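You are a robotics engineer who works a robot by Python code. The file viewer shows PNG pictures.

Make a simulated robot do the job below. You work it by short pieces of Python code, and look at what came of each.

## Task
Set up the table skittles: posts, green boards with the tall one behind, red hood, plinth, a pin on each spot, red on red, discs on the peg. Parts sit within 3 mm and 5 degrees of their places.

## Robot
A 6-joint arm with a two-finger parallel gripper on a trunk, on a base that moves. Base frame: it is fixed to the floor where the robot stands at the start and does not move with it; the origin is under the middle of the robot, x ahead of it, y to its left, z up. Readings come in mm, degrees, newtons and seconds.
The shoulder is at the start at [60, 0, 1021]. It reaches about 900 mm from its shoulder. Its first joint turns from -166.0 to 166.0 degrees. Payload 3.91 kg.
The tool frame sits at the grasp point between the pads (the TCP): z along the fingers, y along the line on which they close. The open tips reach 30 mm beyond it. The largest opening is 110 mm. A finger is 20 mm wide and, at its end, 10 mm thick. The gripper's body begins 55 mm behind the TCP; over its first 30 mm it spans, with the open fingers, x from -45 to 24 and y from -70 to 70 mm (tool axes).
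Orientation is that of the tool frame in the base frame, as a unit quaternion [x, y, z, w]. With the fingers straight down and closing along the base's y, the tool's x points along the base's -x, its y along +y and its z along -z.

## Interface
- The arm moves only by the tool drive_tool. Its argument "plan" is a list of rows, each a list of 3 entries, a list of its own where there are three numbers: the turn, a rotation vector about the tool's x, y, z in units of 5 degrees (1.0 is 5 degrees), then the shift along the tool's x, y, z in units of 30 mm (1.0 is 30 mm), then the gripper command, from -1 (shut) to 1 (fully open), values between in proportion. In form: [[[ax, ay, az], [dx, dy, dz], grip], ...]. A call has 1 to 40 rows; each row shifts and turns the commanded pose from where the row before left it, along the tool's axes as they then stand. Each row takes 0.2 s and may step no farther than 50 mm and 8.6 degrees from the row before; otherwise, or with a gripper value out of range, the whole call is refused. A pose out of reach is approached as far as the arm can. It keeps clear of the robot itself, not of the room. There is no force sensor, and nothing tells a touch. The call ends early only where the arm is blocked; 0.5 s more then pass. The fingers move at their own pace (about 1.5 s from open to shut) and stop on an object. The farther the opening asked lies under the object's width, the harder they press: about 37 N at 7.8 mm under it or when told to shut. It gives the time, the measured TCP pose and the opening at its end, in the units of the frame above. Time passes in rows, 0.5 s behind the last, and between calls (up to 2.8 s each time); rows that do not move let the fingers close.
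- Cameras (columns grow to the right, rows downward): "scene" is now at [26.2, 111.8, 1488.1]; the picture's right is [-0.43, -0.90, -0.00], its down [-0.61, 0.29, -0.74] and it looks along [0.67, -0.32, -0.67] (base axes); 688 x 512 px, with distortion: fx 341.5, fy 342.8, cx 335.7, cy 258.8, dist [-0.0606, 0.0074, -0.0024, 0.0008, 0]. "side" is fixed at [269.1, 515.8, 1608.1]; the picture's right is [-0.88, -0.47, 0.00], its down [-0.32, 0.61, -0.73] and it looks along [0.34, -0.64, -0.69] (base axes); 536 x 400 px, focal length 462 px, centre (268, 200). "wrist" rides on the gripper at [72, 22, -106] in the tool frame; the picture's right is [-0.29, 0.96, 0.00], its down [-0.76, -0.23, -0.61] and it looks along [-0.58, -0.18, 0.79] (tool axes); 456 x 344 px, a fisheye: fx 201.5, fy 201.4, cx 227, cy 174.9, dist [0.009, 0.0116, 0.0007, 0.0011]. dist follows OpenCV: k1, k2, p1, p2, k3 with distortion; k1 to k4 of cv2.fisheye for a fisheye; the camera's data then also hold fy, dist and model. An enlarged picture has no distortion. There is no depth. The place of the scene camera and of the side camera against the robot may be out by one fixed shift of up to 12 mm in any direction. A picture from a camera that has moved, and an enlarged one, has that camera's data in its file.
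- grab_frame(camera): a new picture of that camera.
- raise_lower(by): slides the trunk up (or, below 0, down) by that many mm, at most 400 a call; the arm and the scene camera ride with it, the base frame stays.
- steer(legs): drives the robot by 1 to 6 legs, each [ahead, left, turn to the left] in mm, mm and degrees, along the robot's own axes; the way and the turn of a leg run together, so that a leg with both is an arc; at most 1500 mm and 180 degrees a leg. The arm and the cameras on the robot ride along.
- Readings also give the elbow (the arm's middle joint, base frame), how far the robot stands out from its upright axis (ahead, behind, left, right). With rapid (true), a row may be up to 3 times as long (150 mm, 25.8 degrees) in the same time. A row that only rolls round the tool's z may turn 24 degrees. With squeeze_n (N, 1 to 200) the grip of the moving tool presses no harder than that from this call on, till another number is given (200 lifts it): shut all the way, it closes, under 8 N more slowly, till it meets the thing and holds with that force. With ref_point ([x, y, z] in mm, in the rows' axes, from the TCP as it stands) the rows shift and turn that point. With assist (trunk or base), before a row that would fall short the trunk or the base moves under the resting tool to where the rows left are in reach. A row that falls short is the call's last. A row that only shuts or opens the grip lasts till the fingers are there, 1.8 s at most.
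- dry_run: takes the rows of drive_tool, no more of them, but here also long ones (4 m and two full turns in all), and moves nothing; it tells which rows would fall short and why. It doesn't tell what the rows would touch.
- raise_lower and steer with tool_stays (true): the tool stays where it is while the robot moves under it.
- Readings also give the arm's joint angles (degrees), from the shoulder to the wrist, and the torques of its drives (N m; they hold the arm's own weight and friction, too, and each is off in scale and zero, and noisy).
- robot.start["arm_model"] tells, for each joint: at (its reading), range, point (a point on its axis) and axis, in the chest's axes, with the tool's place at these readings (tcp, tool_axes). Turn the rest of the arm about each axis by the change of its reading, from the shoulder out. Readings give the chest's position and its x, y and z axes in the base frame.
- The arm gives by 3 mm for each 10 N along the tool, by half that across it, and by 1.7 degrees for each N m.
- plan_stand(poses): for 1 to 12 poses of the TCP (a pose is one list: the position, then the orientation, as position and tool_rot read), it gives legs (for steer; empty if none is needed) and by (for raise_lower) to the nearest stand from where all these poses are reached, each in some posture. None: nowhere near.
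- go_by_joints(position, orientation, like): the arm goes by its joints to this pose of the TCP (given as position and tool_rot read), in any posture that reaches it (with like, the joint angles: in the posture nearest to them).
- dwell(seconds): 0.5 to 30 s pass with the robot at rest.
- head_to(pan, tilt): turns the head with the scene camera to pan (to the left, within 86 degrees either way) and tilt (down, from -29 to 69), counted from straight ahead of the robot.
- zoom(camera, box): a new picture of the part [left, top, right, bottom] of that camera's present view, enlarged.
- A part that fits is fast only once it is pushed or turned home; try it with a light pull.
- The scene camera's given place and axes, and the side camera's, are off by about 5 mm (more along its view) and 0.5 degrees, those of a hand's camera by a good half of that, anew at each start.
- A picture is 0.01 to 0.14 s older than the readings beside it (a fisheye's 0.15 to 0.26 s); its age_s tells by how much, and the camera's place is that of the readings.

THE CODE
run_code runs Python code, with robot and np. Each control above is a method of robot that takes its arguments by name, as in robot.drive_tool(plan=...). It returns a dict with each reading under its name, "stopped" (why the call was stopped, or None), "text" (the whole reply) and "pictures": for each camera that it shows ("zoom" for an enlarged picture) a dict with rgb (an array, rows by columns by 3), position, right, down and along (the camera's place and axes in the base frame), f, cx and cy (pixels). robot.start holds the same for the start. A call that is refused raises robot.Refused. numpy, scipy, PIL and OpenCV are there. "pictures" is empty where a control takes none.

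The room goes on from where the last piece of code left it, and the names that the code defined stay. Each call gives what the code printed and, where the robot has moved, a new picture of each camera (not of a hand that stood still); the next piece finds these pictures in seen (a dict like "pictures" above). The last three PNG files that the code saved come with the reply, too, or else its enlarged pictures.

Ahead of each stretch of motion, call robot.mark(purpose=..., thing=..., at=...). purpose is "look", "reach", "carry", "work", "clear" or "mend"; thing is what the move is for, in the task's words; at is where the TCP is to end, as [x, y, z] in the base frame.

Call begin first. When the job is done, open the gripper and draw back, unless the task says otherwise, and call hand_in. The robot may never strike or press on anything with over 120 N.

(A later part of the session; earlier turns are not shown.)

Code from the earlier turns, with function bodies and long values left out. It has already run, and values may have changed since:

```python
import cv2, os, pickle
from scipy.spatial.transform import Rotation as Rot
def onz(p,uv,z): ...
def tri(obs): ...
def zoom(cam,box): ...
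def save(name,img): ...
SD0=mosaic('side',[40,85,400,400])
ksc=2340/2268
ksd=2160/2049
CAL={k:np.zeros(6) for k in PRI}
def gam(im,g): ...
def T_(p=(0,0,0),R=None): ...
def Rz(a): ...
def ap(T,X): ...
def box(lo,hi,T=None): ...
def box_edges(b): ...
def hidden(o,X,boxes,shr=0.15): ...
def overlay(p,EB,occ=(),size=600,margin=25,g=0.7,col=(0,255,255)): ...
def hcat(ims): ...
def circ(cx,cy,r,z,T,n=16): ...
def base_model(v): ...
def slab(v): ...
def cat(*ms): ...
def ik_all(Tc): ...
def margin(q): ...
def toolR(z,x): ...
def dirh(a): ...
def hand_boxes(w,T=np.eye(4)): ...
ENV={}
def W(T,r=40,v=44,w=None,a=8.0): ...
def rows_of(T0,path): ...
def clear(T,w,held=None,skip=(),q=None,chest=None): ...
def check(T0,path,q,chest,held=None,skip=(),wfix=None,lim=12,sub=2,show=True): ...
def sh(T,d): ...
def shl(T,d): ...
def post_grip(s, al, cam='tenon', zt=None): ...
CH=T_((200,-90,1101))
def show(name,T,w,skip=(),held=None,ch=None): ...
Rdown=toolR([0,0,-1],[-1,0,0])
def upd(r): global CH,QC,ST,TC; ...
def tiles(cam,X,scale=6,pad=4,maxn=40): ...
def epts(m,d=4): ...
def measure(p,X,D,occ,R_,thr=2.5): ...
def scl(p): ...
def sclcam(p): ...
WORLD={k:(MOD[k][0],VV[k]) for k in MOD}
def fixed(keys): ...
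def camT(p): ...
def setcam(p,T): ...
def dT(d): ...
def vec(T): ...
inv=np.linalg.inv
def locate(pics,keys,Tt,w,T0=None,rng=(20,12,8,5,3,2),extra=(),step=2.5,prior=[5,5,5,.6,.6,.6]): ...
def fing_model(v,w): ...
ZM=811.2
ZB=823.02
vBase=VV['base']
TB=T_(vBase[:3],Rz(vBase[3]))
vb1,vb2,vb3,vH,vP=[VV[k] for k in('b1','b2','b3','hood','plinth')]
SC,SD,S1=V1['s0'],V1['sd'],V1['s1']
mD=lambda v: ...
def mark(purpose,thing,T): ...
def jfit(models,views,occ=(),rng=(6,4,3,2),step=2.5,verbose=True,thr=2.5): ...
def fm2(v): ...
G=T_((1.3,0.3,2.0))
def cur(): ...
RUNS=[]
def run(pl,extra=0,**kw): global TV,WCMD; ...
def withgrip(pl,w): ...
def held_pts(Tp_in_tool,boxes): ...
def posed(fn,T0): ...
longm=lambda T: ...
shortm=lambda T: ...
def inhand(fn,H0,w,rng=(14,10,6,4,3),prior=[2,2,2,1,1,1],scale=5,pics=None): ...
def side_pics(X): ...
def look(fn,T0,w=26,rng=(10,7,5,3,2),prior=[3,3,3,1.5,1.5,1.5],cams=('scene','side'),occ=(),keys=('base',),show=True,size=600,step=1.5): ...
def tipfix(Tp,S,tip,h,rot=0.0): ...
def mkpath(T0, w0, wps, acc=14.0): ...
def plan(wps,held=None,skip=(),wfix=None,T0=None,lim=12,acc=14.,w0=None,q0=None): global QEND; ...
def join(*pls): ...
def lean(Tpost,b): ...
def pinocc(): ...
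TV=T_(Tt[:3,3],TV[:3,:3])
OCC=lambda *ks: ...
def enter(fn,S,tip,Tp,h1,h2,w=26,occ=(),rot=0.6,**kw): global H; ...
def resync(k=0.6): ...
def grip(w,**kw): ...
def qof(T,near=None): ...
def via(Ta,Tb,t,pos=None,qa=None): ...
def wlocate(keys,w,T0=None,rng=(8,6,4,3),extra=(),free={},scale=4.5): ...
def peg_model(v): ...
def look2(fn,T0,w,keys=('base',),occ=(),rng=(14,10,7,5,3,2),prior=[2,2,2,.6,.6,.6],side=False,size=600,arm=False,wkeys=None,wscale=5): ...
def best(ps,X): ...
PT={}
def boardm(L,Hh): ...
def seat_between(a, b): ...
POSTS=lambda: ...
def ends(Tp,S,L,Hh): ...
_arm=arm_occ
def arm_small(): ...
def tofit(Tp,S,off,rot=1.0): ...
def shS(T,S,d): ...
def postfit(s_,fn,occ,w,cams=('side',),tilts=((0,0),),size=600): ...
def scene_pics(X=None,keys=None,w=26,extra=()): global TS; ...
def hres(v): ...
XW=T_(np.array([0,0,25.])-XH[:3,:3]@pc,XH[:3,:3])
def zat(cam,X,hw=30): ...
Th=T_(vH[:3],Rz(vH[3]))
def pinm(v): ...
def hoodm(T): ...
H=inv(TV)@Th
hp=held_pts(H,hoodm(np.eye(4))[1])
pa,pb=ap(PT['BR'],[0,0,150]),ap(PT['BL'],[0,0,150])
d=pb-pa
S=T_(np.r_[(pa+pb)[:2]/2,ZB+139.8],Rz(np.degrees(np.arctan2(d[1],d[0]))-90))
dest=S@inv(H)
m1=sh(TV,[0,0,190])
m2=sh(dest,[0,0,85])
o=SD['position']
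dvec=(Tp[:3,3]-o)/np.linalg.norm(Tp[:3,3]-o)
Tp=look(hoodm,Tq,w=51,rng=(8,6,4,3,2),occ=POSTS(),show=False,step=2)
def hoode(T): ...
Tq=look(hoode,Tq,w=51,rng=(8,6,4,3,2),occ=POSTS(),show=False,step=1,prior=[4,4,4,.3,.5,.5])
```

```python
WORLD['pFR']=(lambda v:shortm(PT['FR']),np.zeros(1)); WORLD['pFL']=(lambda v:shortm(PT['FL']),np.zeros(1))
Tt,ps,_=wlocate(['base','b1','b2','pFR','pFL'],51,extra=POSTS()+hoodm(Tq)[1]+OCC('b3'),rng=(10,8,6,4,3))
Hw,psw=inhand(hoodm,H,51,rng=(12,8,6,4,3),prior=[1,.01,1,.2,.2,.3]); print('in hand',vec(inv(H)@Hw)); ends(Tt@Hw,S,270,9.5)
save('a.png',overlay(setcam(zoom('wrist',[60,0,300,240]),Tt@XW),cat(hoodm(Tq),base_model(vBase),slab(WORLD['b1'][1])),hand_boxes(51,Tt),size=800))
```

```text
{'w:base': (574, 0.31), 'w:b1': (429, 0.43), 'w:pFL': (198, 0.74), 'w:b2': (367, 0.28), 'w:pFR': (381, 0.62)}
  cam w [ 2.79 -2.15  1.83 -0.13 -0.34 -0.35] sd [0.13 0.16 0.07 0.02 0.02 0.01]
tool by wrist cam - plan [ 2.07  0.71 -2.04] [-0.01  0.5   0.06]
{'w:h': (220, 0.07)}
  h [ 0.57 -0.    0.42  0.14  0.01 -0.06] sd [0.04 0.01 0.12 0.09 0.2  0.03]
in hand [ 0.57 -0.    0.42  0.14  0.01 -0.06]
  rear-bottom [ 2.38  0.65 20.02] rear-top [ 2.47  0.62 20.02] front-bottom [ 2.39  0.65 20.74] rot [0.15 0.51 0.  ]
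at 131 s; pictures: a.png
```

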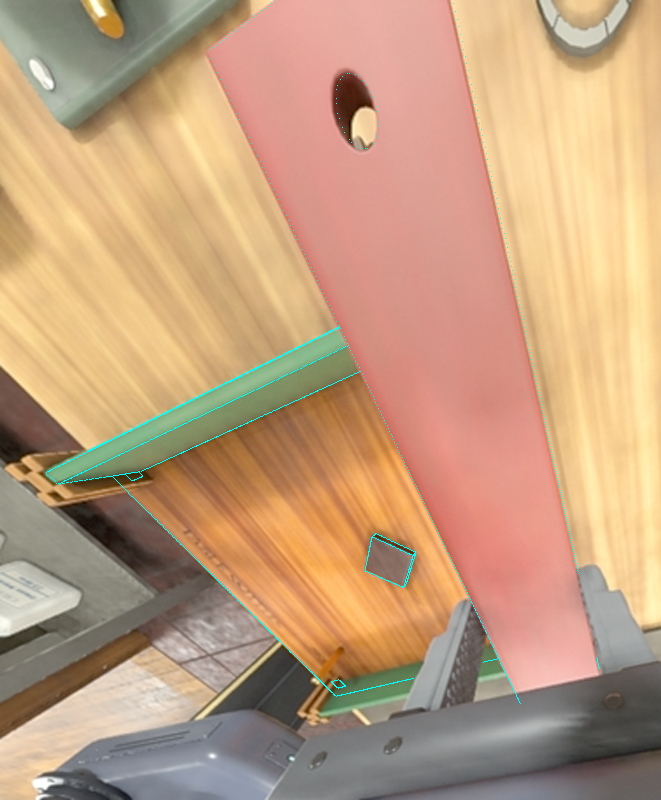

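```python
Tp=Tq; H=inv(TV)@Tp
r=run(plan([W(tofit(Tp,S,(0,0,18),0.0),v=3)],wfix=51,lim=0))
Tp=look(hoode,TV@H,w=51,rng=(8,6,4,3,2),occ=POSTS(),show=False,step=1,prior=[2,2,2,.2,.3,.3]); c=ends(Tp,S,270,9.5); H=inv(TV)@Tp
if abs(c[[0,2],:2]).max()<1.4:
    r=run(plan([W(tofit(Tp,S,(0,0,16.8),0),v=2,r=.3),W(tofit(Tp,S,(0,0,9),0),v=3)],wfix=51,lim=0))
    Tp=look(hoode,TV@H,w=51,rng=(8,6,4,3,2),occ=POSTS(),show=False,step=1,prior=[2,2,2,.2,.3,.3]); c=ends(Tp,S,270,9.5)
save('a.png',hcat([gam(zat(cm,ap(Tp,[0,y,5]),24)['rgb'],.7) for cm,y in(('scene',135),('side',135),('side',-135))]))
```

```text
rows 3 ikerr 0.03 margin 40 maxstep [0. 0. 1. 0. 1. 0.] min|J6| 74 q_end [-31.  54.  52.   0.  74. 119.] 
  near: {}
t 131.7 stopped None pos [ 773.38  208.13 1013.54] read-plan [0.22 0.97 0.76] [-0.25  0.24  0.28] w 51.0 q [-31.2  54.4  51.2   0.   74.7 119.1] tq [  0.59 -19.19  -5.94  -0.1   -0.04   0.06]
scene vs ref [-0.28 -0.19  0.23  0.   -0.    0.02]
{'scene:o': (256, 0.18), 'side:o': (310, 0.38)}
  o [-0.97 -0.34  0.15 -0.03  0.01 -0.01] sd [0.06 0.02 0.04 0.02 0.11 0.02]
  rear-bottom [-1.24 -0.34 18.42] rear-top [-1.17 -0.32 18.42] front-bottom [-0.69 -0.34 17.91] rot [-0.11  0.4  -0.12]
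rows 6 ikerr 0.01 margin 40 maxstep [0. 0. 1. 0. 1. 0.] min|J6| 73 q_end [-31.  55.  52.   0.  73. 119.] 
  near: {}
t 133.2 stopped None pos [ 774.33  208.5  1004.38] read-plan [-0.23  1.8   0.72] [-0.25  0.24  0.28] w 51.0 q [-31.3  55.2  51.1   0.   74.  119.2] tq [  0.09 -18.43  -5.71   0.01  -0.04   0.05]
scene vs ref [-0.36 -0.21  0.31  0.    0.    0.02]
{'scene:o': (171, 0.77), 'side:o': (312, 0.3)}
  o [-0.05  1.16  1.21  0.01  0.02  0.08] sd [0.06 0.02 0.05 0.02 0.11 0.02]
  rear-bottom [-0.13  1.16 10.45] rear-top [-0.06  1.18 10.45] front-bottom [0.05 1.16 9.97] rot [-0.1   0.42 -0.04]
at 133 s; pictures: scene, wrist, side, a.png
```

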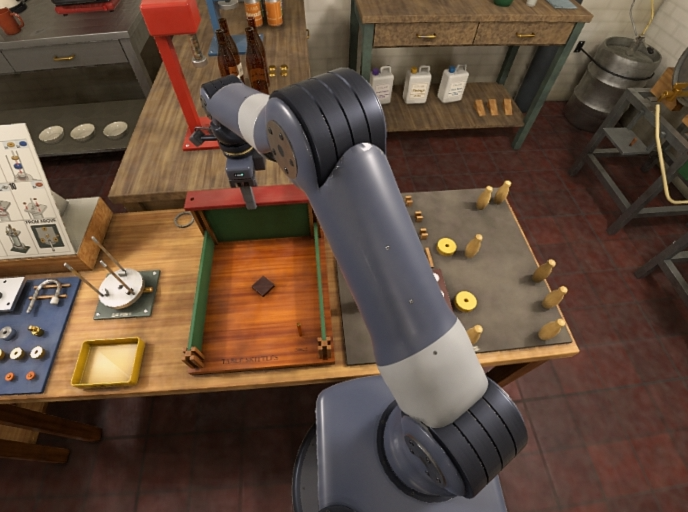

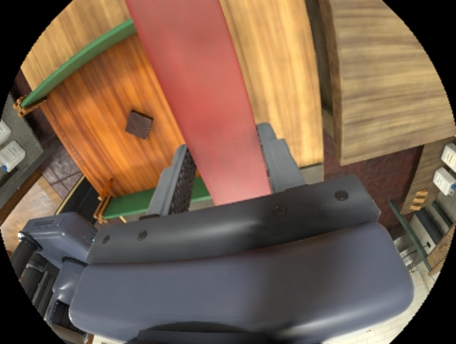

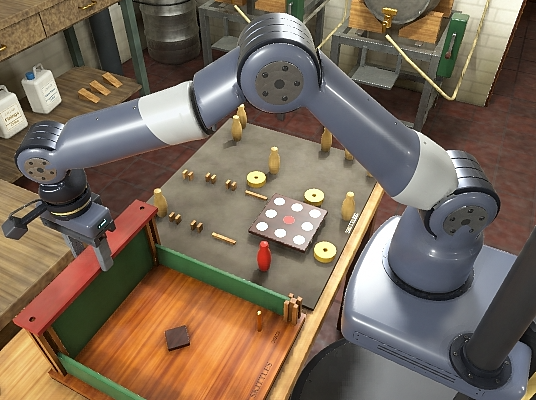

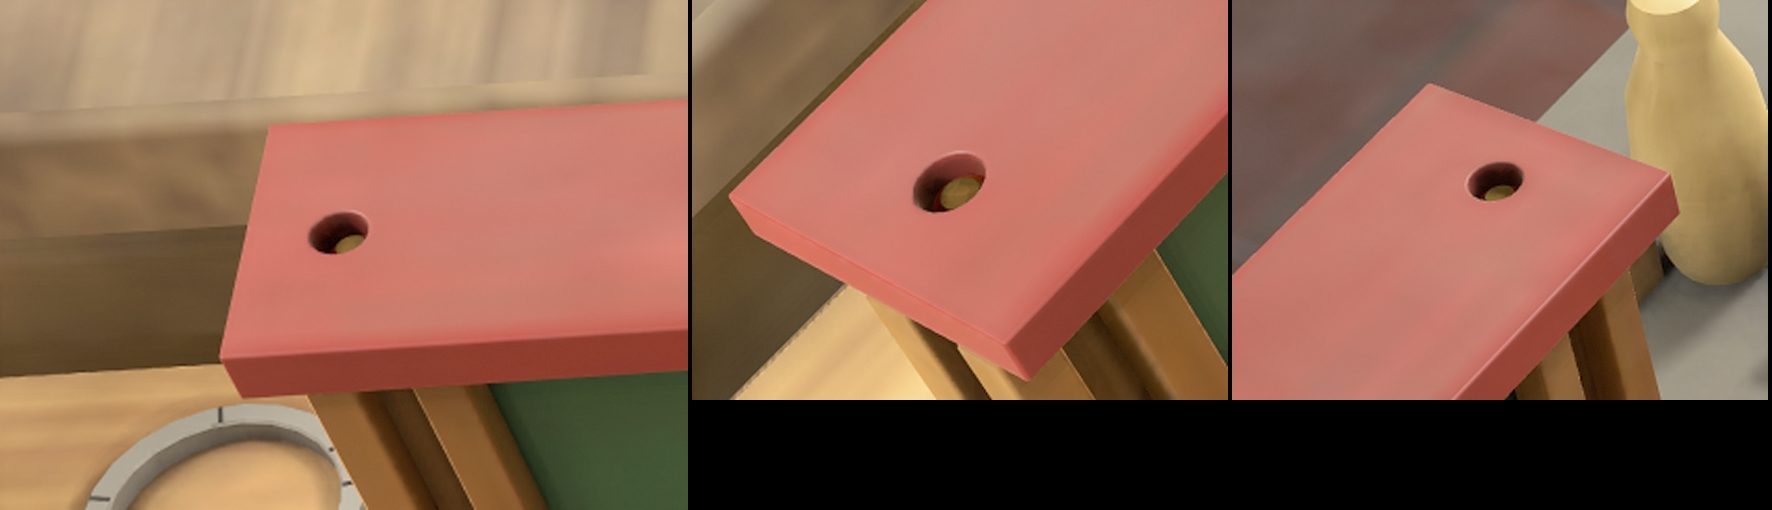

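```python
H=inv(TV)@Tp
r=run(plan([W(tofit(Tp,S,(0,0.3,-1.0),0.3),v=4)],wfix=51,lim=0))
mark('clear','red hood',sh(TV,[0,0,50])); r=grip(70)
Tp=look(hoode,S,w=70,rng=(6,4,3,2),occ=POSTS(),show=False,step=1,prior=[1,1,1,.2,.3,.3]); c=ends(Tp,S,270,9.5)
SH=Tp.copy(); ENV['hood']=hoodm(SH)[1]
save('a.png',hcat([gam(zat(cm,ap(Tp,[0,y,5]),24)['rgb'],.7) for cm,y in(('scene',135),('side',135),('side',-135))]))
```

```text
rows 5 ikerr 0.04 margin 41 maxstep [0. 0. 1. 0. 1. 0.] min|J6| 71 q_end [-31.  56.  53.   0.  71. 119.] 
  near: {}
t 134.4 stopped None pos [774.33 207.63 993.17] read-plan [-0.43  1.77  1.73] [-0.2   0.12  0.27] w 51.0 q [-31.2  55.8  51.9  -0.1  72.5 119.2] tq [ -0.66 -15.58  -4.33   0.08  -0.14   0.09]
t 135.5 stopped None pos [774.33 207.63 993.17] read-plan [0.37 0.77 0.13] [-0.11  0.04  0.27] w 70.2 q [-31.2  55.7  52.5  -0.1  71.7 119.1] tq [  0.31 -18.96  -5.15   0.    -0.05  -0.02]
scene vs ref [-0.33 -0.18  0.32  0.01 -0.    0.01]
{'scene:o': (147, 0.65), 'side:o': (272, 0.26)}
  o [ 0.09  0.28 -0.01 -0.05 -0.07 -0.  ] sd [0.06 0.03 0.06 0.02 0.11 0.02]
  rear-bottom [0.08 0.28 0.12] rear-top [0.07 0.29 0.12] front-bottom [ 0.09  0.28 -0.13] rot [-0.05 -0.07 -0.  ]
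at 136 s; pictures: scene, wrist, side, a.png
```

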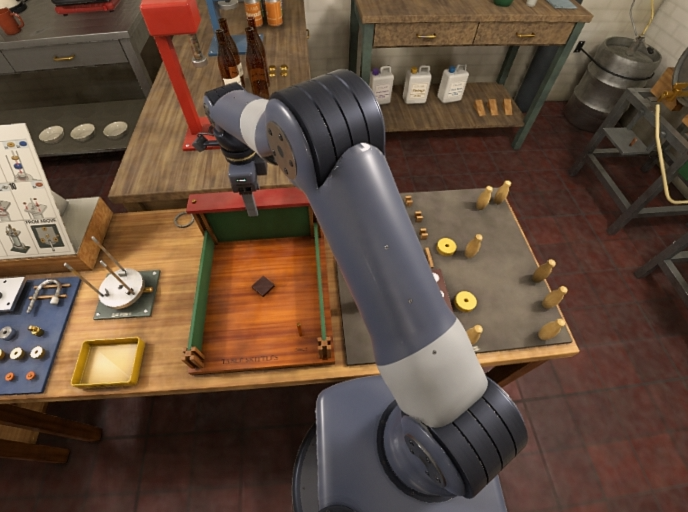

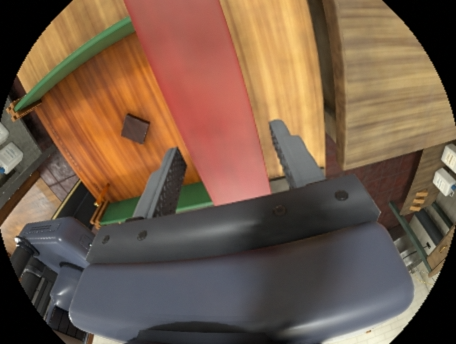

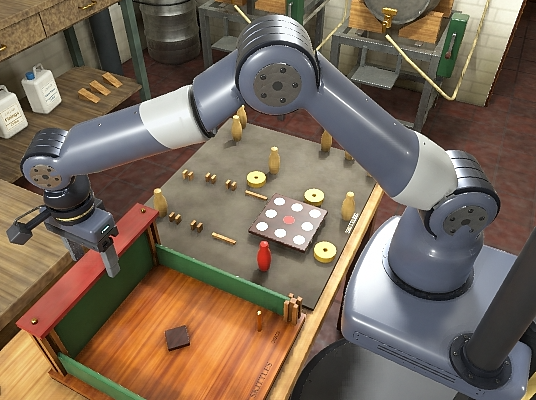

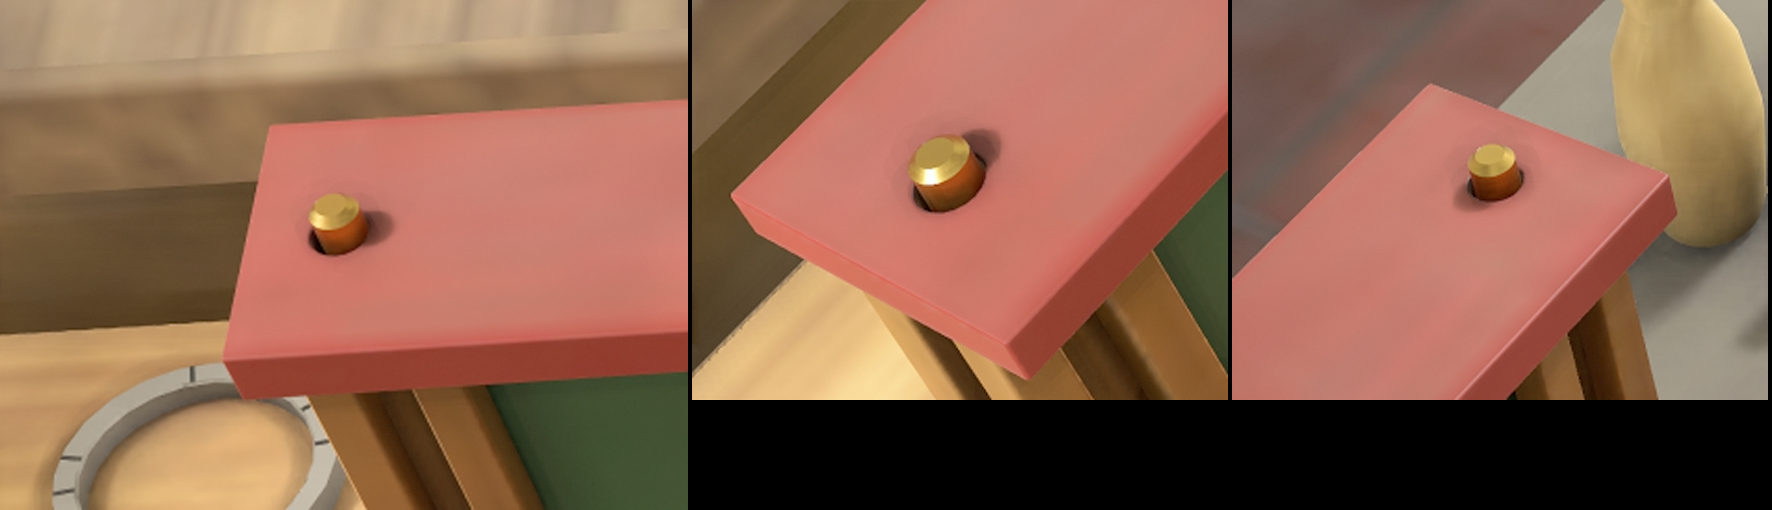

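```python
print('leg',tri([(SC,(np.array([1793,1457])+.5)*ksc-.5),(SD,(np.array([1757,1413])+.5)*ksd-.5)]), onz(SD,(np.array([[1688,1390],[1757,1413],[1775,1380]])+.5)*ksd-.5,0))
TPl=T_(vP[:3],Rz(vP[3])); HP=69.4; PTH=8.0
ENV['plinth']=[box([-HP,-HP,-PTH],[HP,HP,0],TPl),box([-32,-32,-21.8],[32,32,-PTH],TPl)]
def corner_tool(Tpl,psi,th,W,d,c):
    """tool pose with the lower finger under the plate's (-x,+y) corner; psi: yaw off the diagonal, d: overlap, c: tip above the ground"""
    N=ap(Tpl,[-HP,HP,-PTH]); u=Tpl[:3,:3]@dirh(-45+psi); t=np.radians(th); z=u*np.cos(t)+np.array([0,0,-np.sin(t)]); x=np.cross(u,[0,0,1.]); R=toolR(z,x)
    tipu=N+u*d; tipu[2]=Tpl[2,3]-21.8+c+10*np.cos(t)
    return T_(tipu-R@np.array([0,W/2,30]),R)
SP=TB@T_((12.26,0,21.8),Rz(45))
for psi in(0,6,10):
    gP=corner_tool(TPl,psi,12,66,14,1.0); dP=corner_tool(SP,psi,12,66,14,1.0); print('psi',psi,gP[:3,3],{k:d for k,d in clear(gP,66).items() if d<25}); print('   place',dP[:3,3],{k:d for k,d in clear(dP,66).items() if d<25})
gP=corner_tool(TPl,7,12,66,14,1.0); dP=corner_tool(SP,7,12,66,14,1.0)
for st in((203,-250),(203,-230),(170,-270),(140,-250),(0,100)):
    ch=T_((st[0]+1.3,st[1],1102.6)); print(st)
    for n,T in(('pick',gP),('pre',shl(gP,[0,0,-45])),('lift',sh(gP,[0,0,100])),('place',dP),('pin3',T_((882,-460,900),Rdown)),('spot',T_((626,268,935),Rdown))): print('   ',n,[(q.round(0).tolist(),round(margin(q))) for q in ik_all(inv(ch)@T)])
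```

```text
leg (array([ 435.71, -391.18,  132.36]), [12.41, 12.41]) [[ 488.83 -455.21    0.  ]
 [ 440.98 -461.04    0.  ]
 [ 439.23 -490.57    0.  ]]
psi 0 [501.73 -89.64 860.52] {('fing', 'table'): 6.7, ('fing', 'mat'): 1.0, ('fing', 'plinth'): 0.2, ('fing', 'd3'): 11.0, ('body', 'table'): 12.0, ('body', 'mat'): 6.3, ('wrist', 'postB'): 16.3}
   place [521.91 199.01 872.31] {('fing', 'table'): 18.5, ('fing', 'base'): 1.0, ('body', 'table'): 23.7, ('body', 'base'): 6.2}
psi 6 [501.16 -90.31 860.52] {('fing', 'table'): 6.7, ('fing', 'mat'): 1.0, ('fing', 'plinth'): 0.2, ('fing', 'd3'): 9.8, ('body', 'table'): 12.0, ('body', 'mat'): 6.3}
   place [521.98 198.12 872.31] {('fing', 'table'): 18.5, ('fing', 'base'): 1.0, ('body', 'table'): 23.7, ('body', 'base'): 6.2, ('cam', 'postB'): 21.5}
psi 10 [500.81 -90.8  860.52] {('fing', 'table'): 6.7, ('fing', 'mat'): 1.0, ('fing', 'plinth'): 0.2, ('fing', 'd3'): 8.8, ('body', 'table'): 12.0, ('body', 'mat'): 6.3}
   place [522.08 197.54 872.31] {('fing', 'table'): 18.5, ('fing', 'base'): 1.0, ('body', 'table'): 23.7, ('body', 'base'): 6.2, ('cam', 'postB'): 11.1}
(203, -250)
    pick [([-75.0, 73.0, 110.0, -70.0, 77.0, 94.0], 38), ([-75.0, 73.0, 110.0, 110.0, -77.0, -86.0], 38)]
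    pre [([-83.0, 71.0, 109.0, -61.0, 78.0, 90.0], 37), ([-83.0, 71.0, 109.0, 119.0, -78.0, -90.0], 37)]
    lift [([-75.0, 54.0, 119.0, -68.0, 81.0, 83.0], 33), ([-75.0, 54.0, 119.0, 112.0, -81.0, -97.0], 33)]
    place [([-82.0, 72.0, 88.0, -102.0, 73.0, 71.0], 42), ([-82.0, 72.0, 88.0, 78.0, -73.0, -109.0], 42)]
    pin3 [([19.0, 74.0, 34.0, 0.0, 73.0, -19.0], 32), ([19.0, 74.0, 34.0, -180.0, -73.0, 161.0], -16)]
    spot [([-55.0, 67.0, 42.0, 0.0, 72.0, 55.0], 40), ([-55.0, 67.0, 42.0, -180.0, -72.0, -125.0], -16)]
(203, -230)
    pick [([-74.0, 74.0, 113.0, -72.0, 76.0, 97.0], 39), ([-74.0, 74.0, 113.0, 108.0, -76.0, -83.0], 39)]
    pre [([-82.0, 72.0, 112.0, -62.0, 76.0, 93.0], 39), ([-82.0, 72.0, 112.0, 118.0, -76.0, -87.0], 39)]
    lift [([-74.0, 54.0, 122.0, -69.0, 79.0, 86.0], 30), ([-74.0, 54.0, 122.0, 111.0, -79.0, -94.0], 30)]
    place [([-81.0, 72.0, 92.0, -103.0, 74.0, 74.0], 41), ([-81.0, 72.0, 92.0, 77.0, -74.0, -106.0], 41)]
    pin3 [([20.0, 75.0, 31.0, 0.0, 74.0, -20.0], 29), ([20.0, 75.0, 31.0, -180.0, -74.0, 160.0], -16)]
    spot [([-54.0, 64.0, 48.0, 0.0, 69.0, 54.0], 46), ([-54.0, 64.0, 48.0, -180.0, -69.0, -126.0], -16)]
(170, -270)
    pick [([-70.0, 73.0, 106.0, -73.0, 78.0, 89.0], 37), ([-70.0, 73.0, 106.0, 107.0, -78.0, -91.0], 37)]
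    pre [([-77.0, 71.0, 104.0, -66.0, 80.0, 86.0], 35), ([-77.0, 71.0, 104.0, 114.0, -80.0, -94.0], 35)]
    lift [([-70.0, 55.0, 114.0, -72.0, 81.0, 79.0], 34), ([-70.0, 55.0, 114.0, 108.0, -81.0, -101.0], 34)]
    place [([-78.0, 73.0, 83.0, -104.0, 71.0, 67.0], 44), ([-78.0, 73.0, 83.0, 76.0, -71.0, -113.0], 44)]
    pin3 [([16.0, 80.0, 21.0, 0.0, 79.0, -16.0], 19), ([16.0, 80.0, 21.0, -180.0, -79.0, 164.0], -16)]
    spot [([-54.0, 74.0, 26.0, 0.0, 80.0, 54.0], 24), ([-54.0, 74.0, 26.0, -180.0, -80.0, -126.0], -16)]
(140, -250)
    pick [([-64.0, 73.0, 107.0, -80.0, 78.0, 90.0], 37), ([-64.0, 73.0, 107.0, 100.0, -78.0, -90.0], 37)]
    pre [([-71.0, 71.0, 106.0, -72.0, 79.0, 87.0], 36), ([-71.0, 71.0, 106.0, 108.0, -79.0, -93.0], 36)]
    lift [([-64.0, 54.0, 115.0, -78.0, 80.0, 79.0], 35), ([-64.0, 54.0, 115.0, 102.0, -80.0, -101.0], 35)]
    place [([-74.0, 73.0, 86.0, -109.0, 70.0, 69.0], 45), ([-74.0, 73.0, 86.0, 71.0, -70.0, -111.0], 45)]
    pin3 []
    spot [([-51.0, 75.0, 25.0, 0.0, 80.0, 51.0], 23), ([-51.0, 75.0, 25.0, -180.0, -80.0, -129.0], -16)]
(0, 100)
    pick [([14.0, 73.0, 111.0, -158.0, 82.0, 91.0], 6), ([14.0, 73.0, 111.0, 22.0, -82.0, -89.0], 33)]
    pre [([11.0, 73.0, 118.0, -155.0, 88.0, 95.0], 9), ([11.0, 73.0, 118.0, 25.0, -88.0, -85.0], 27)]
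    lift [([14.0, 54.0, 119.0, -157.0, 72.0, 87.0], 7), ([14.0, 54.0, 119.0, 23.0, -72.0, -93.0], 33)]
    place [([-14.0, 72.0, 114.0, -175.0, 84.0, 91.0], -11), ([-14.0, 72.0, 114.0, 5.0, -84.0, -89.0], 31)]
    pin3 []
    spot [([-17.0, 60.0, 56.0, 0.0, 64.0, 17.0], 51), ([-17.0, 60.0, 56.0, -180.0, -64.0, -163.0], -16)]
at 136 s; pictures: none, as the robot has not moved
```

```python
resync(.5); mark('clear','red hood',sh(TV,[0,0,80]))
r=run(plan([W(sh(TV,[0,0,80]),v=35)],lim=15))
gP=corner_tool(TPl,5,12,66,14,1.0); mark('reach','plinth',gP); c0=np.array(ST['chest position']); T_before=TC.copy()
r=upd(robot.steer(legs=[[-12,-135,0]])); print(r['text'])
TV=G@TC; TV[:3,:3]=RUNS[-1][0][:3,:3]; print(TV[:3,3],vec(inv(TV)@G@TC)[3:])
```

```text
rows 5 ikerr 0.01 margin 33 maxstep [0. 2. 2. 0. 4. 0.] min|J6| 72 q_end [-31.  51.  47.   0.  82. 119.] 
  near: {('fing', 'hood'): (7.6, 0)}
t 136.9 stopped None pos [ 774.52  208.01 1073.23] read-plan [ 0.58  2.29 -0.03] [-0.03  0.12  0.27] w 70.2 q [-31.1  51.4  46.3  -0.1  82.3 119.1] tq [ -0.44 -18.53  -5.67   0.01   0.04  -0.03]
time: 138.5
position: [761.1, 79.0, 1071.7]
tool_rot: [0.693, 0.721, 0.0, 0.001]
gripper_width: 70.2
joint angles: [-31.1, 51.3, 0.0, 46.3, -0.1, 82.4, 119.1]
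joint torques: [0.37, -18.48, -0.71, -5.95, 0.01, -0.03, -0.06]
elbow: [479.1, -93.7, 1352.9]
trunk travel left (down, up): [-541.0, 49.0]
robot x, y, heading: [189.2, -232.9, 0.1]
stands out: [627.0, 296.0, 409.0, 296.0]
chest position: [193.7, -230.1, 1100.0]
chest axes: [[1.0, 0.0039, -0.001], [-0.0039, 1.0, -0.0011], [0.0009, 0.0011, 1.0]]
head pan, tilt: [-3.0, 55.9]
[ 762.4   79.3 1073.7] [ 0.05 -0.11 -0.43]
at 138 s; pictures: scene, wrist, side
```

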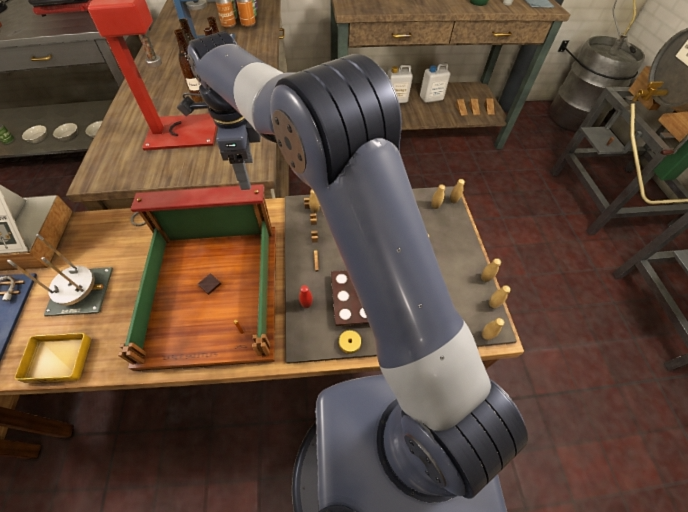

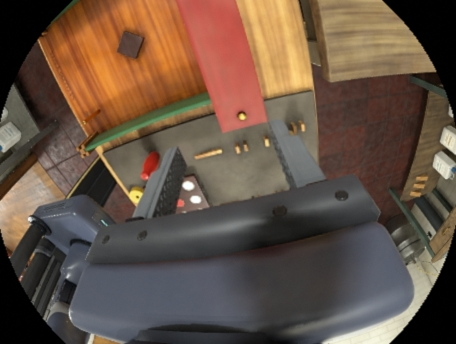

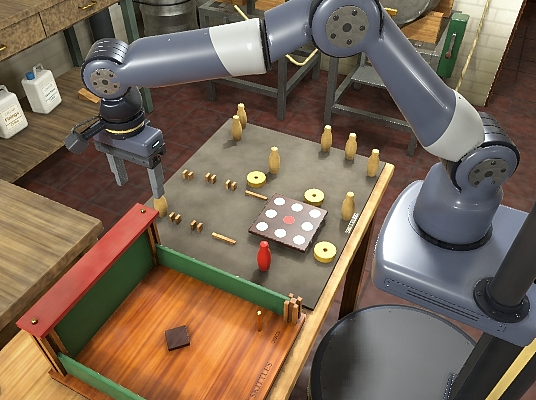

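```python
TV[:3,:3]=Rz(-0.22)@TV[:3,:3]
WORLD['hood']=(lambda v:hoodm(SH),np.zeros(1))
REG=['base','plinth','hood','b1','b2','b3']
Tsc=camT(seen['scene'])@dT(CAL['scene'])
oc=hand_boxes(76,TV)+_arm()+pinocc()+POSTS()
Xr=epts(cat(*[WORLD[k][0](WORLD[k][1]) for k in REG]),8); ps=tiles('scene',Xr[~hidden(Tsc[:3,3],Xr,oc)],scale=5.5)
_,d=jfit(fixed(REG),{'s':([dict(setcam(p,Tsc),w=.5) for p in ps],[2,2,2,.2,.2,.2])},oc,rng=(14,10,7,5,3,2)); TS0=Tsc@dT(d['s']); TS=TS0.copy()
Tt,ps,_=wlocate(['base','hood','b2'],70,extra=POSTS()+OCC('b3','b1'),rng=(12,8,6,4,3))
TV[:3,3]=0.65*Tt[:3,3]+0.35*TV[:3,3]
ENV['chest']=[box([-130,-108,-420],[182,108,-163],G@CH)]
preP=sh(gP,-gP[:3,2]*[1,1,0]/np.cos(np.radians(12))*30+np.array([0,0,6]))
T2=sh(preP,[0,0,115])
pl=plan([W(via(TV,T2,.5,pos=[600,-10,1050]),r=100,w=66),W(T2,r=45),W(preP,v=22)],lim=25); print(robot.dry_run(plan=rows_of(pl[0],pl[1]+[(gP,66)]))['text'])
```

```text
{'s:base': (586, 0.34), 's:b1': (512, 0.26), 's:hood': (360, 0.59), 's:b3': (152, 0.61), 's:b2': (373, 0.45)}
  cam s [-3.46  0.35 -0.9   0.03  0.24 -0.08] sd [0.42 0.6  0.27 0.04 0.03 0.02]
{'w:base': (533, 0.4), 'w:hood': (357, 0.15), 'w:b2': (714, 0.23)}
  cam w [-0.59 -3.77  1.23 -0.28  0.51 -0.31] sd [0.1  0.16 0.17 0.03 0.02 0.01]
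tool by wrist cam - plan [ 0.97  1.49 -2.91] [-0.33 -0.13  0.55]
rows 26 ikerr 0.02 margin 25 maxstep [3. 6. 4. 4. 2. 4.] min|J6| 77 q_end [-77.  72. 111. -65.  77.  93.] 
  near: {('fing', 'plinth'): (16.0, 25), ('fing', 'd3'): (10.8, 25), ('fing', 'mat'): (7.0, 25), ('fing', 'table'): (12.7, 25), ('body', 'table'): (18.0, 25), ('body', 'mat'): (12.3, 25)}
would fall short: row 22, 23, 24, 25, 26, 27 (row 22: the arm would meet the robot's body; short by 14.0 mm and 0.0 degrees; the last pose is in reach with the trunk moved by -100.0 mm; with assist the robot looks for a place from which the rows are in reach)
at 138 s; pictures: scene, wrist, side, 945_zoom.png, 946_zoom.png, 947_zoom.png
```

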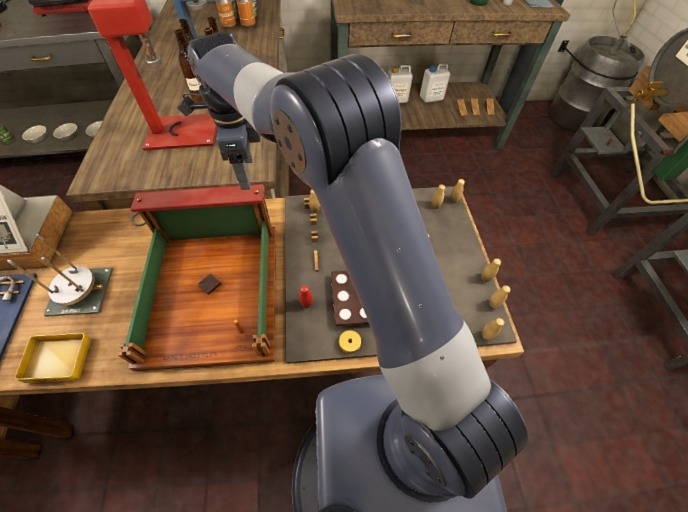

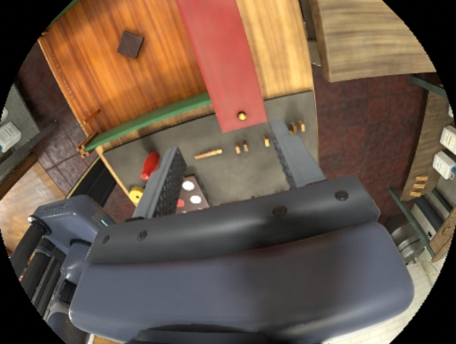

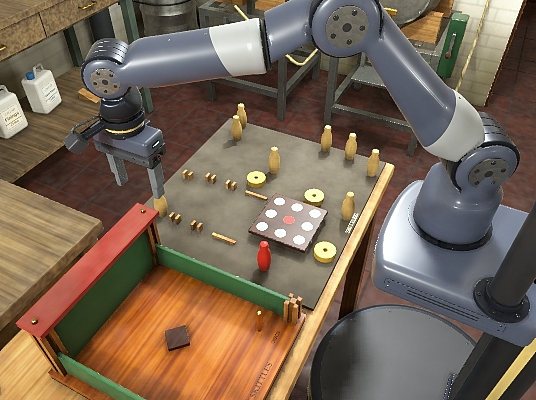

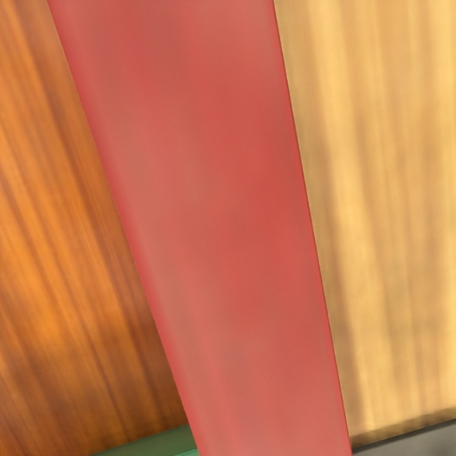

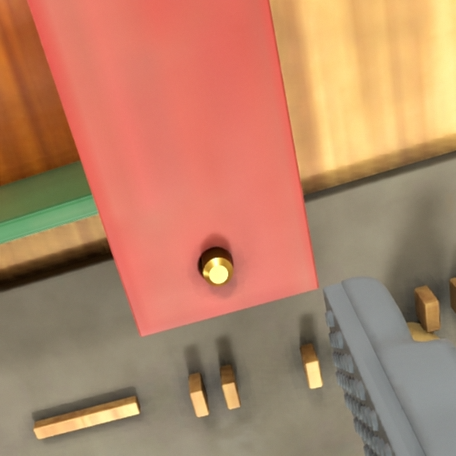

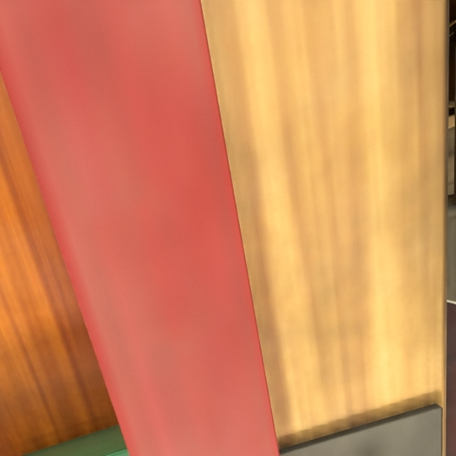

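```python
print(onz(SD0|{'f':462.4,'cx':268,'cy':200},[[378,255],[425,180],[490,345]],935))
dP=corner_tool(SP,5,12,66,14,1.0); away=-dP[:3,2]*[1,1,0]
seq=[via(TV,T2,.5,pos=[600,-10,1050]),T2,preP,gP,sh(gP,[0,0,105]),sh(dP,[0,0,95]),dP,sh(dP,away*35),sh(dP,away*35+[0,0,130])]
for dz in(80,100,120,140):
    print(dz,robot.dry_run(plan=rows_of(TV,[(sh(T,[0,0,dz]),66) for T in seq]))['text'])
```

```text
[[ 351.78  -77.72  935.  ]
 [ 328.56 -334.81  935.  ]
 [ 135.38   16.72  935.  ]]
80 would fall short: row 4 (row 4: the arm would meet the robot's body; short by 28.0 mm and 0.0 degrees; another posture of the arm reaches the last pose; with assist the robot looks for a place from which the rows are in reach)
100 every row is in reach
120 every row is in reach
140 every row is in reach
at 138 s; pictures: scene, wrist, side
```

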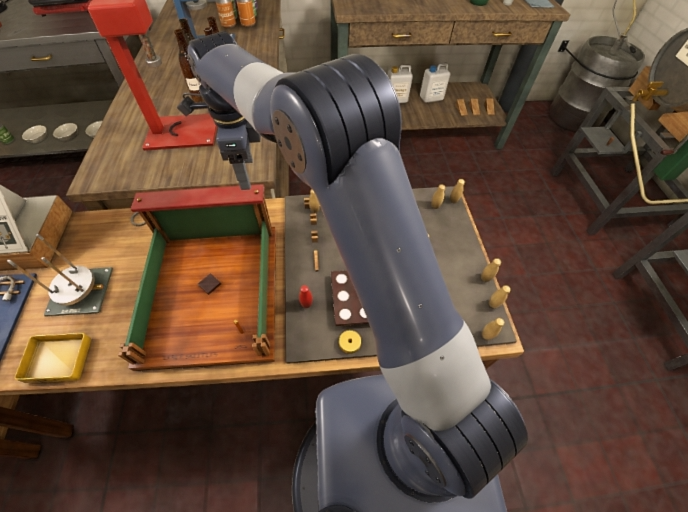

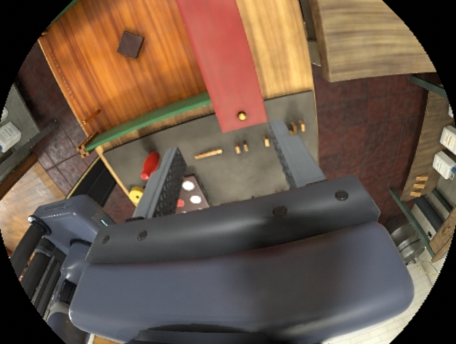

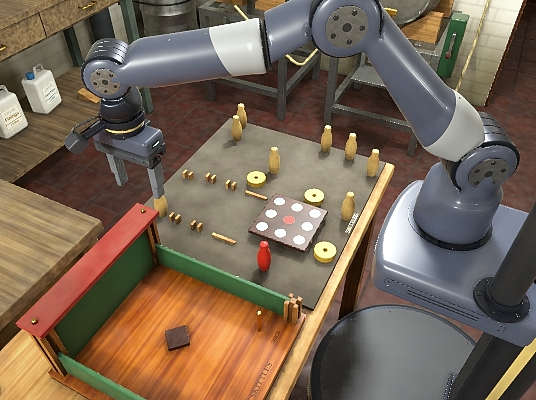

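```python
ENV['chest']=[box([-130,-155,-420],[182,155,-163],G@CH)]
preP=sh(gP,-gP[:3,2]*[1,1,0]/np.cos(np.radians(12))*30+np.array([0,0,8])); T2=sh(preP,[0,0,115])
pl=plan([W(via(TV,T2,.55,pos=[590,-10,1060]),r=150,w=66),W(T2)],lim=30); r=run(pl)
z0=TC[2,3]; c0=np.array(ST['chest position'])
r=upd(robot.raise_lower(by=-115)); TV[2,3]-=115; print(r['stopped'],(G@TC)[:3,3]-TV[:3,3],np.array(r['chest position'])-c0)
ENV['chest']=[box([-130,-155,-420],[182,155,-163],G@CH)]
z=zat('wrist',ap(TPl,[-20,20,-14]),75); save('a.png',cv2.resize(gam(z['rgb'],.5),None,fx=2,fy=2,interpolation=cv2.INTER_CUBIC))
```

```text
rows 22 ikerr 0.01 margin 23 maxstep [3. 2. 5. 4. 2. 4.] min|J6| 82 q_end [-77.  49. 120. -63.  83.  80.] 
  near: {('cam', 'chest'): (23.7, 21)}
t 144.0 stopped None pos [477.71 -71.6  983.52] read-plan [ 1.69 -4.1   2.38] [-0.11  0.1   0.74] w 66.1 q [-76.1  48.9 121.  -64.5  82.2  80.7] tq [  0.44 -10.88   0.51  -0.34   0.74   0.02]
None [ 2.39 -4.5   1.68] [   0.7    1.4 -115.1]
at 146 s; pictures: scene, wrist, side, a.png
```

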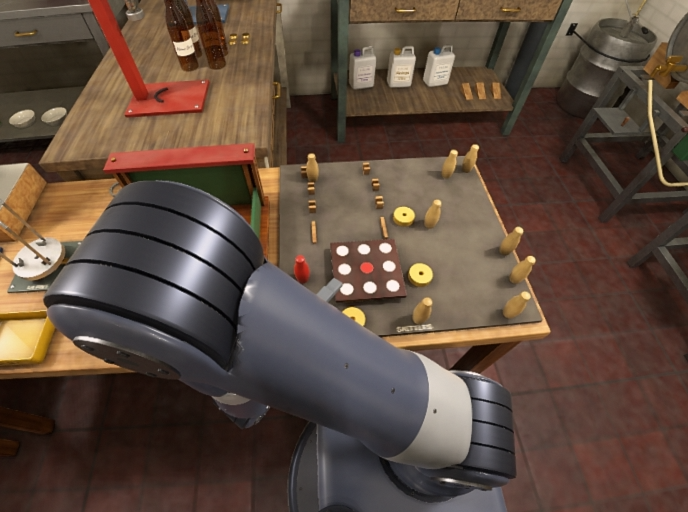

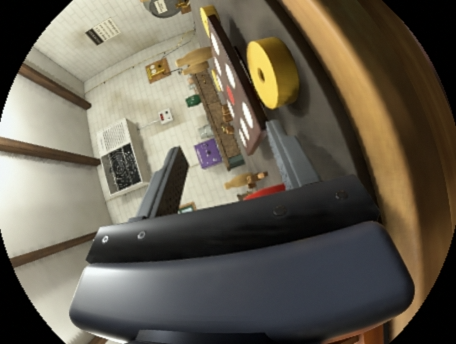

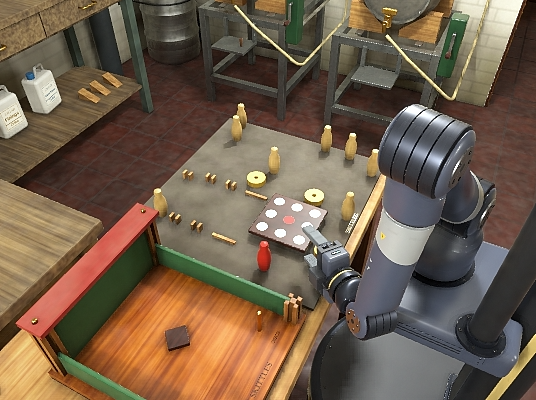

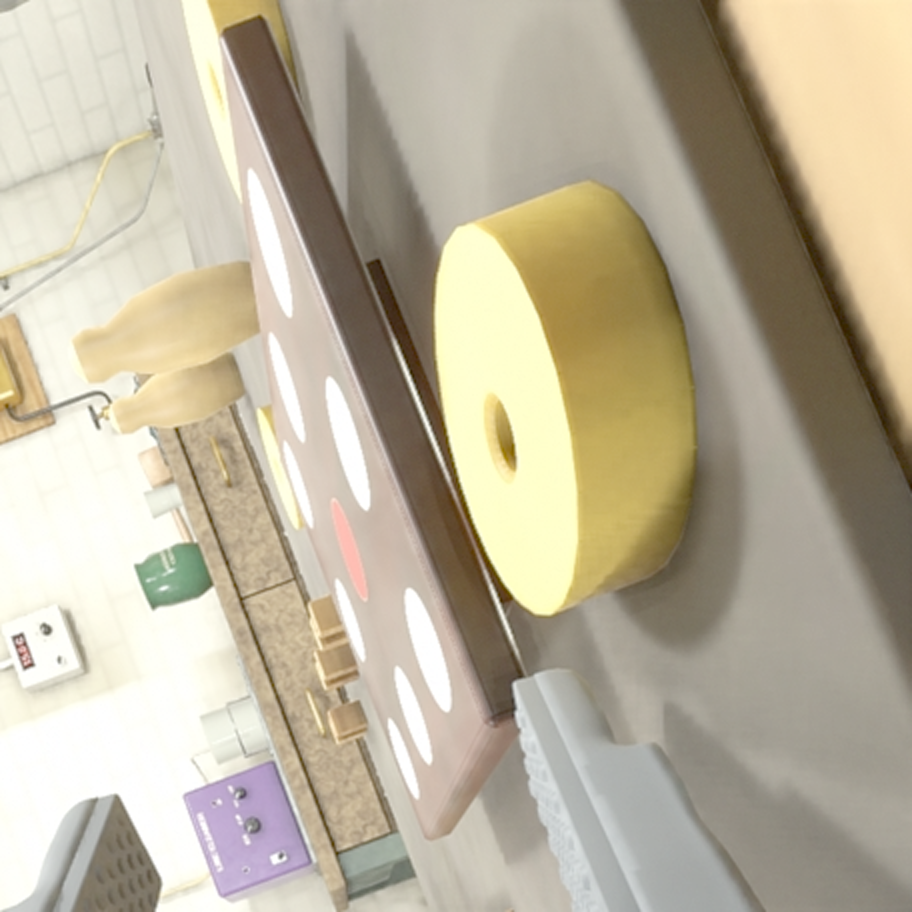

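```python
def plm(T,hp=69.4,th=8.0,foot=None,ht=21.8):
    b=box([-hp,-hp,-th],[hp,hp,0],T); E=box_edges(b); B=[b]
    for i in(-1,0,1):
        for j in(-1,0,1): E+=circ(i*46,j*46,12.75,0,T)
    if foot: f=box([-foot,-foot,-ht],[foot,foot,-th],T); E+=box_edges(f); B.append(f)
    return E,B
def discm(v):
    T=T_((v[0],v[1],ZM)); r=v[2]; return circ(0,0,r,v[3],T,24),[box([-r*.7,-r*.7,0],[r*.7,r*.7,v[3]],T),box([-r*.7,-r*.7,0],[r*.7,r*.7,v[3]],T@T_(R=Rz(45)))]
Tg=G@TC; Tg[:3,:3]=Rz(0.5)@TV[:3,:3]
wp=[setcam(p,Tg@XW) for p in tiles('wrist',epts(plm(TPl)),scale=5)]
sp=[dict(p,w=1.0) for p in side_pics(epts(plm(TPl)))]
fm=lambda v: plm(TPl,v[0],v[1])
V_,d=jfit({'p':(fm,[69.4,8],[.5,.5])},{'w':(wp,[3,3,3,.3,.3,.3],hand_boxes(66,Tg)),'sd':(sp,None,hand_boxes(70,Tg))},[b[:2] for b in ENV['d3']],rng=(20,14,10,7,5,3),step=1.5)
Tc=Tg@XW@dT(d['w']); Tt=Tc@inv(XW); print('tool - plan',Tt[:3,3]-TV[:3,3],np.degrees(Rot.from_matrix(Tt[:3,:3]@TV[:3,:3].T).as_rotvec()))
zc=setcam(z,Tc); F=onz(zc,np.array([[380,260],[513,598]])/2-.25,ZM); print(ap(inv(TPl),F))
hb=hand_boxes(66,Tt); he_=([e for b in hb[:6] for e in box_edges(b)],hb)
zs=zat('side',Tt[:3,3]-[0,0,15],45)
save('a.png',hcat([overlay(zc,cat(plm(TPl,*V_['p'],foot=26),he_),size=950,g=.5),overlay(zs,he_,size=900)]))
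```

```text
{'w:p': (1578, 0.67), 'sd:p': (1786, 0.54)}
  p [68.95  9.72] sd [0.02 0.03]
  cam w [-1.12 -1.17  1.2  -0.04  0.29 -0.1 ] sd [0.09 0.16 0.13 0.04 0.02 0.02]
tool - plan [ 3.57 -5.71  1.75] [-0.09  0.26  0.64]
[[-39.73 -39.29 -21.83]
 [-39.18  39.54 -21.83]]
at 146 s; pictures: a.png
```

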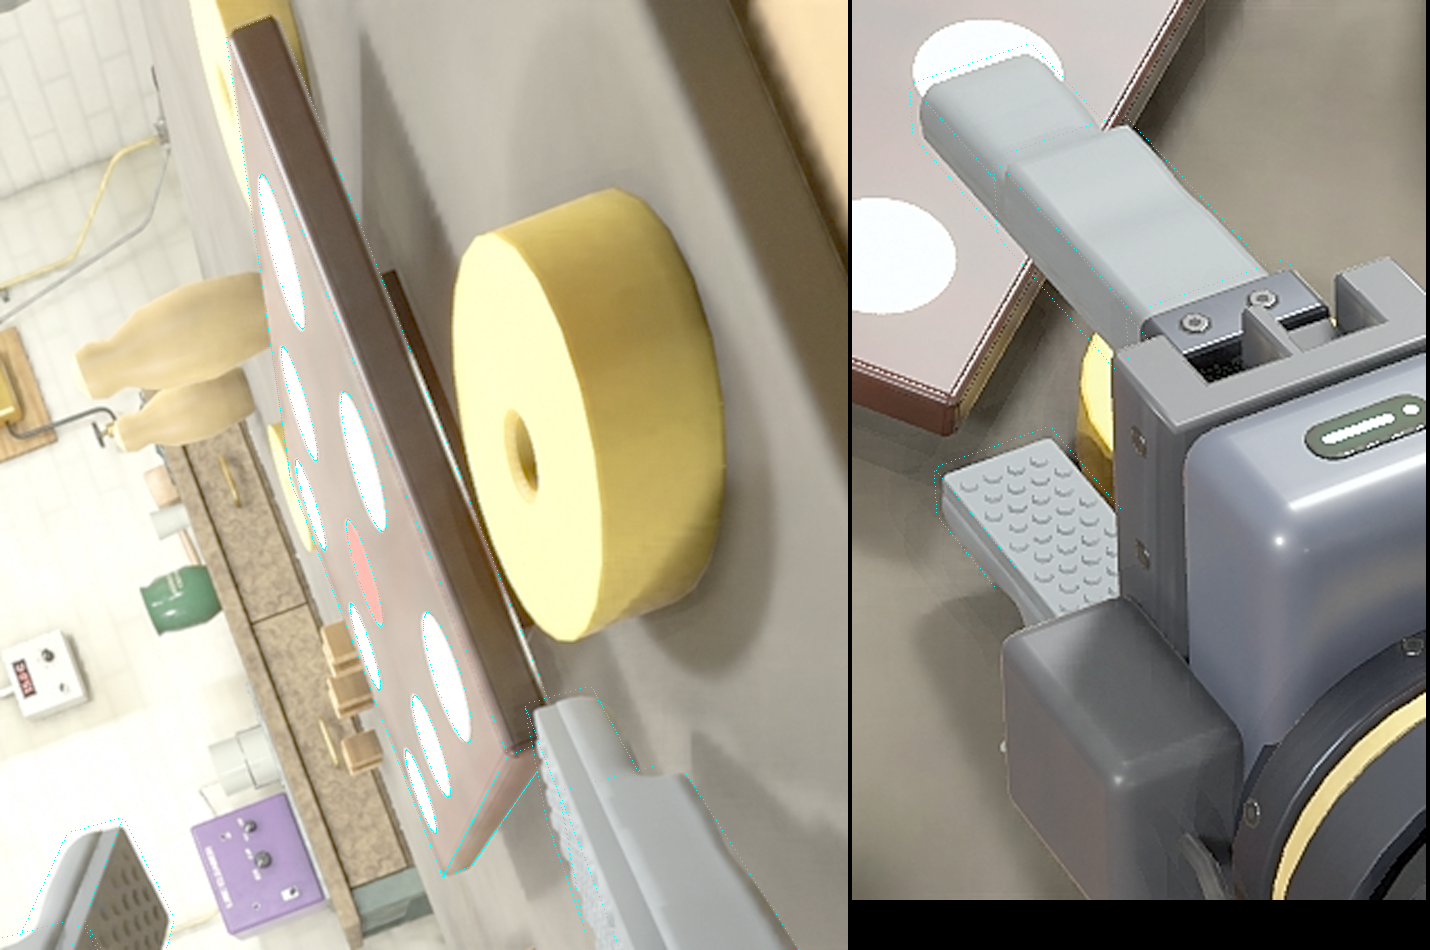

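```python
HP=69.1; PTH=9.9
TV=Tt.copy(); TV[:3,:3]=Rot.from_rotvec(np.radians([0.05,-0.1,0])).as_matrix()@Tt[:3,:3]
ENV['plinth']=[box([-HP,-HP,-PTH],[HP,HP,0],TPl),box([-39.5,-39.5,-21.8],[39.5,39.5,-PTH],TPl)]
TH=9.3; WP=76
t1=corner_tool(TPl,4,TH,WP,-5,0.6); print({k:d for k,d in clear(t1,WP).items() if d<12})
r=run(plan([W(t1,v=5,w=WP)],lim=0))
plw=lambda T: plm(T,68.95,9.72,foot=39.3)
def plinth_look(T0,w,free=True,rng=(10,7,5,3),prior=[2,2,2,1,1,1],occ=(),keys=(),scene=False,Tg=None,cprior=[1.5,1.5,1.5,.2,.2,.2]):
    Tg=TV.copy() if Tg is None else Tg; X=epts(plw(T0)); Xw=X if not keys else np.vstack([X,epts(cat(*[WORLD[k][0](WORLD[k][1]) for k in keys]),8)])
    wp=[dict(setcam(p,Tg@XW),w=.5) for p in tiles('wrist',Xw[~hidden(ap(Tg,XW[:3,3]),Xw,hand_boxes(w,Tg))],scale=5)]
    spot=lambda k,X: (k=='p')&(np.abs(ap(inv(T0),X)[:,:2]).max(1)<62)&(ap(inv(T0),X)[:,2]>-5)
    vs={'w':(wp,cprior,hand_boxes(w,Tg)),'sd':([dict(p,sel=spot) for p in side_pics(X)],None,hand_boxes(w+3,Tg)+arm_small())}
    if scene: vs['sc']=([dict(p,sel=spot) for p in scene_pics(X,w=w,extra=plw(T0)[1])],None,hand_boxes(w+3,Tg)+arm_small())
    ms=fixed(keys); ms['p']=(posed(plw,T0),np.zeros(6),prior if free else np.zeros(6))
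    V_,d=jfit(ms,vs,list(occ),rng=rng,step=1.5); Tt=Tg@XW@dT(d['w'])@inv(XW)
    print('tool - plan',Tt[:3,3]-TV[:3,3],np.degrees(Rot.from_matrix(Tt[:3,:3]@TV[:3,:3].T).as_rotvec())); return T0@dT(V_['p']),Tt
_,Tt=plinth_look(TPl,WP,free=False,occ=OCC('d3'))
def tipinfo(Tt,Tpl,w):
    N=ap(Tpl,[-HP,HP,-PTH]); print('corner in tool',ap(inv(Tt),N),'-> overlap',30-ap(inv(Tt),N)[2],'gap to pad',w/2-ap(inv(Tt),N)[1],'| tip, step, body z',ap(Tt,[[0,w/2+10,30],[0,w/2+14.7,0],[0,56,-61]])[:,2])
tipinfo(Tt,TPl,WP)
z=zat('wrist',ap(Tt,[0,WP/2,25]),28); save('a.png',cv2.resize(gam(z['rgb'],.5),None,fx=1.6,fy=1.6,interpolation=cv2.INTER_CUBIC))
```

```text
{('fing', 'table'): 6.3, ('fing', 'mat'): 0.6, ('fing', 'plinth'): 5.2, ('fing', 'd3'): 10.5, ('body', 'mat'): 6.5}
rows 3 ikerr 0.03 margin 31 maxstep [1. 2. 1. 0. 1. 1.] min|J6| 82 q_end [-75.  52. 119. -65.  84.  82.] 
  near: {}
t 147.0 stopped None pos [486.19 -77.71 864.04] read-plan [-3.19  1.11  1.16] [ 0.24 -0.43 -0.06] w 76.3 q [-74.9  52.  119.1 -64.5  84.5  82.2] tq [  0.44 -11.33  -0.13  -0.39   0.74  -0.07]
{'w:p': (1532, 0.64), 'sd:p': (851, 0.43)}
  cam w [-0.8   0.72 -0.6   0.15 -0.11  0.1 ] sd [0.16 0.28 0.23 0.07 0.03 0.03]
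tool - plan [-0.67  0.07  1.07] [ 0.1  -0.06 -0.17]
corner in tool [-0.37 36.73 35.44] -> overlap -5.441284960402811 gap to pad 1.267591123531588 | tip, step, body z [812.89 813.11 819.73]
at 147 s; pictures: scene, wrist, side, a.png
```

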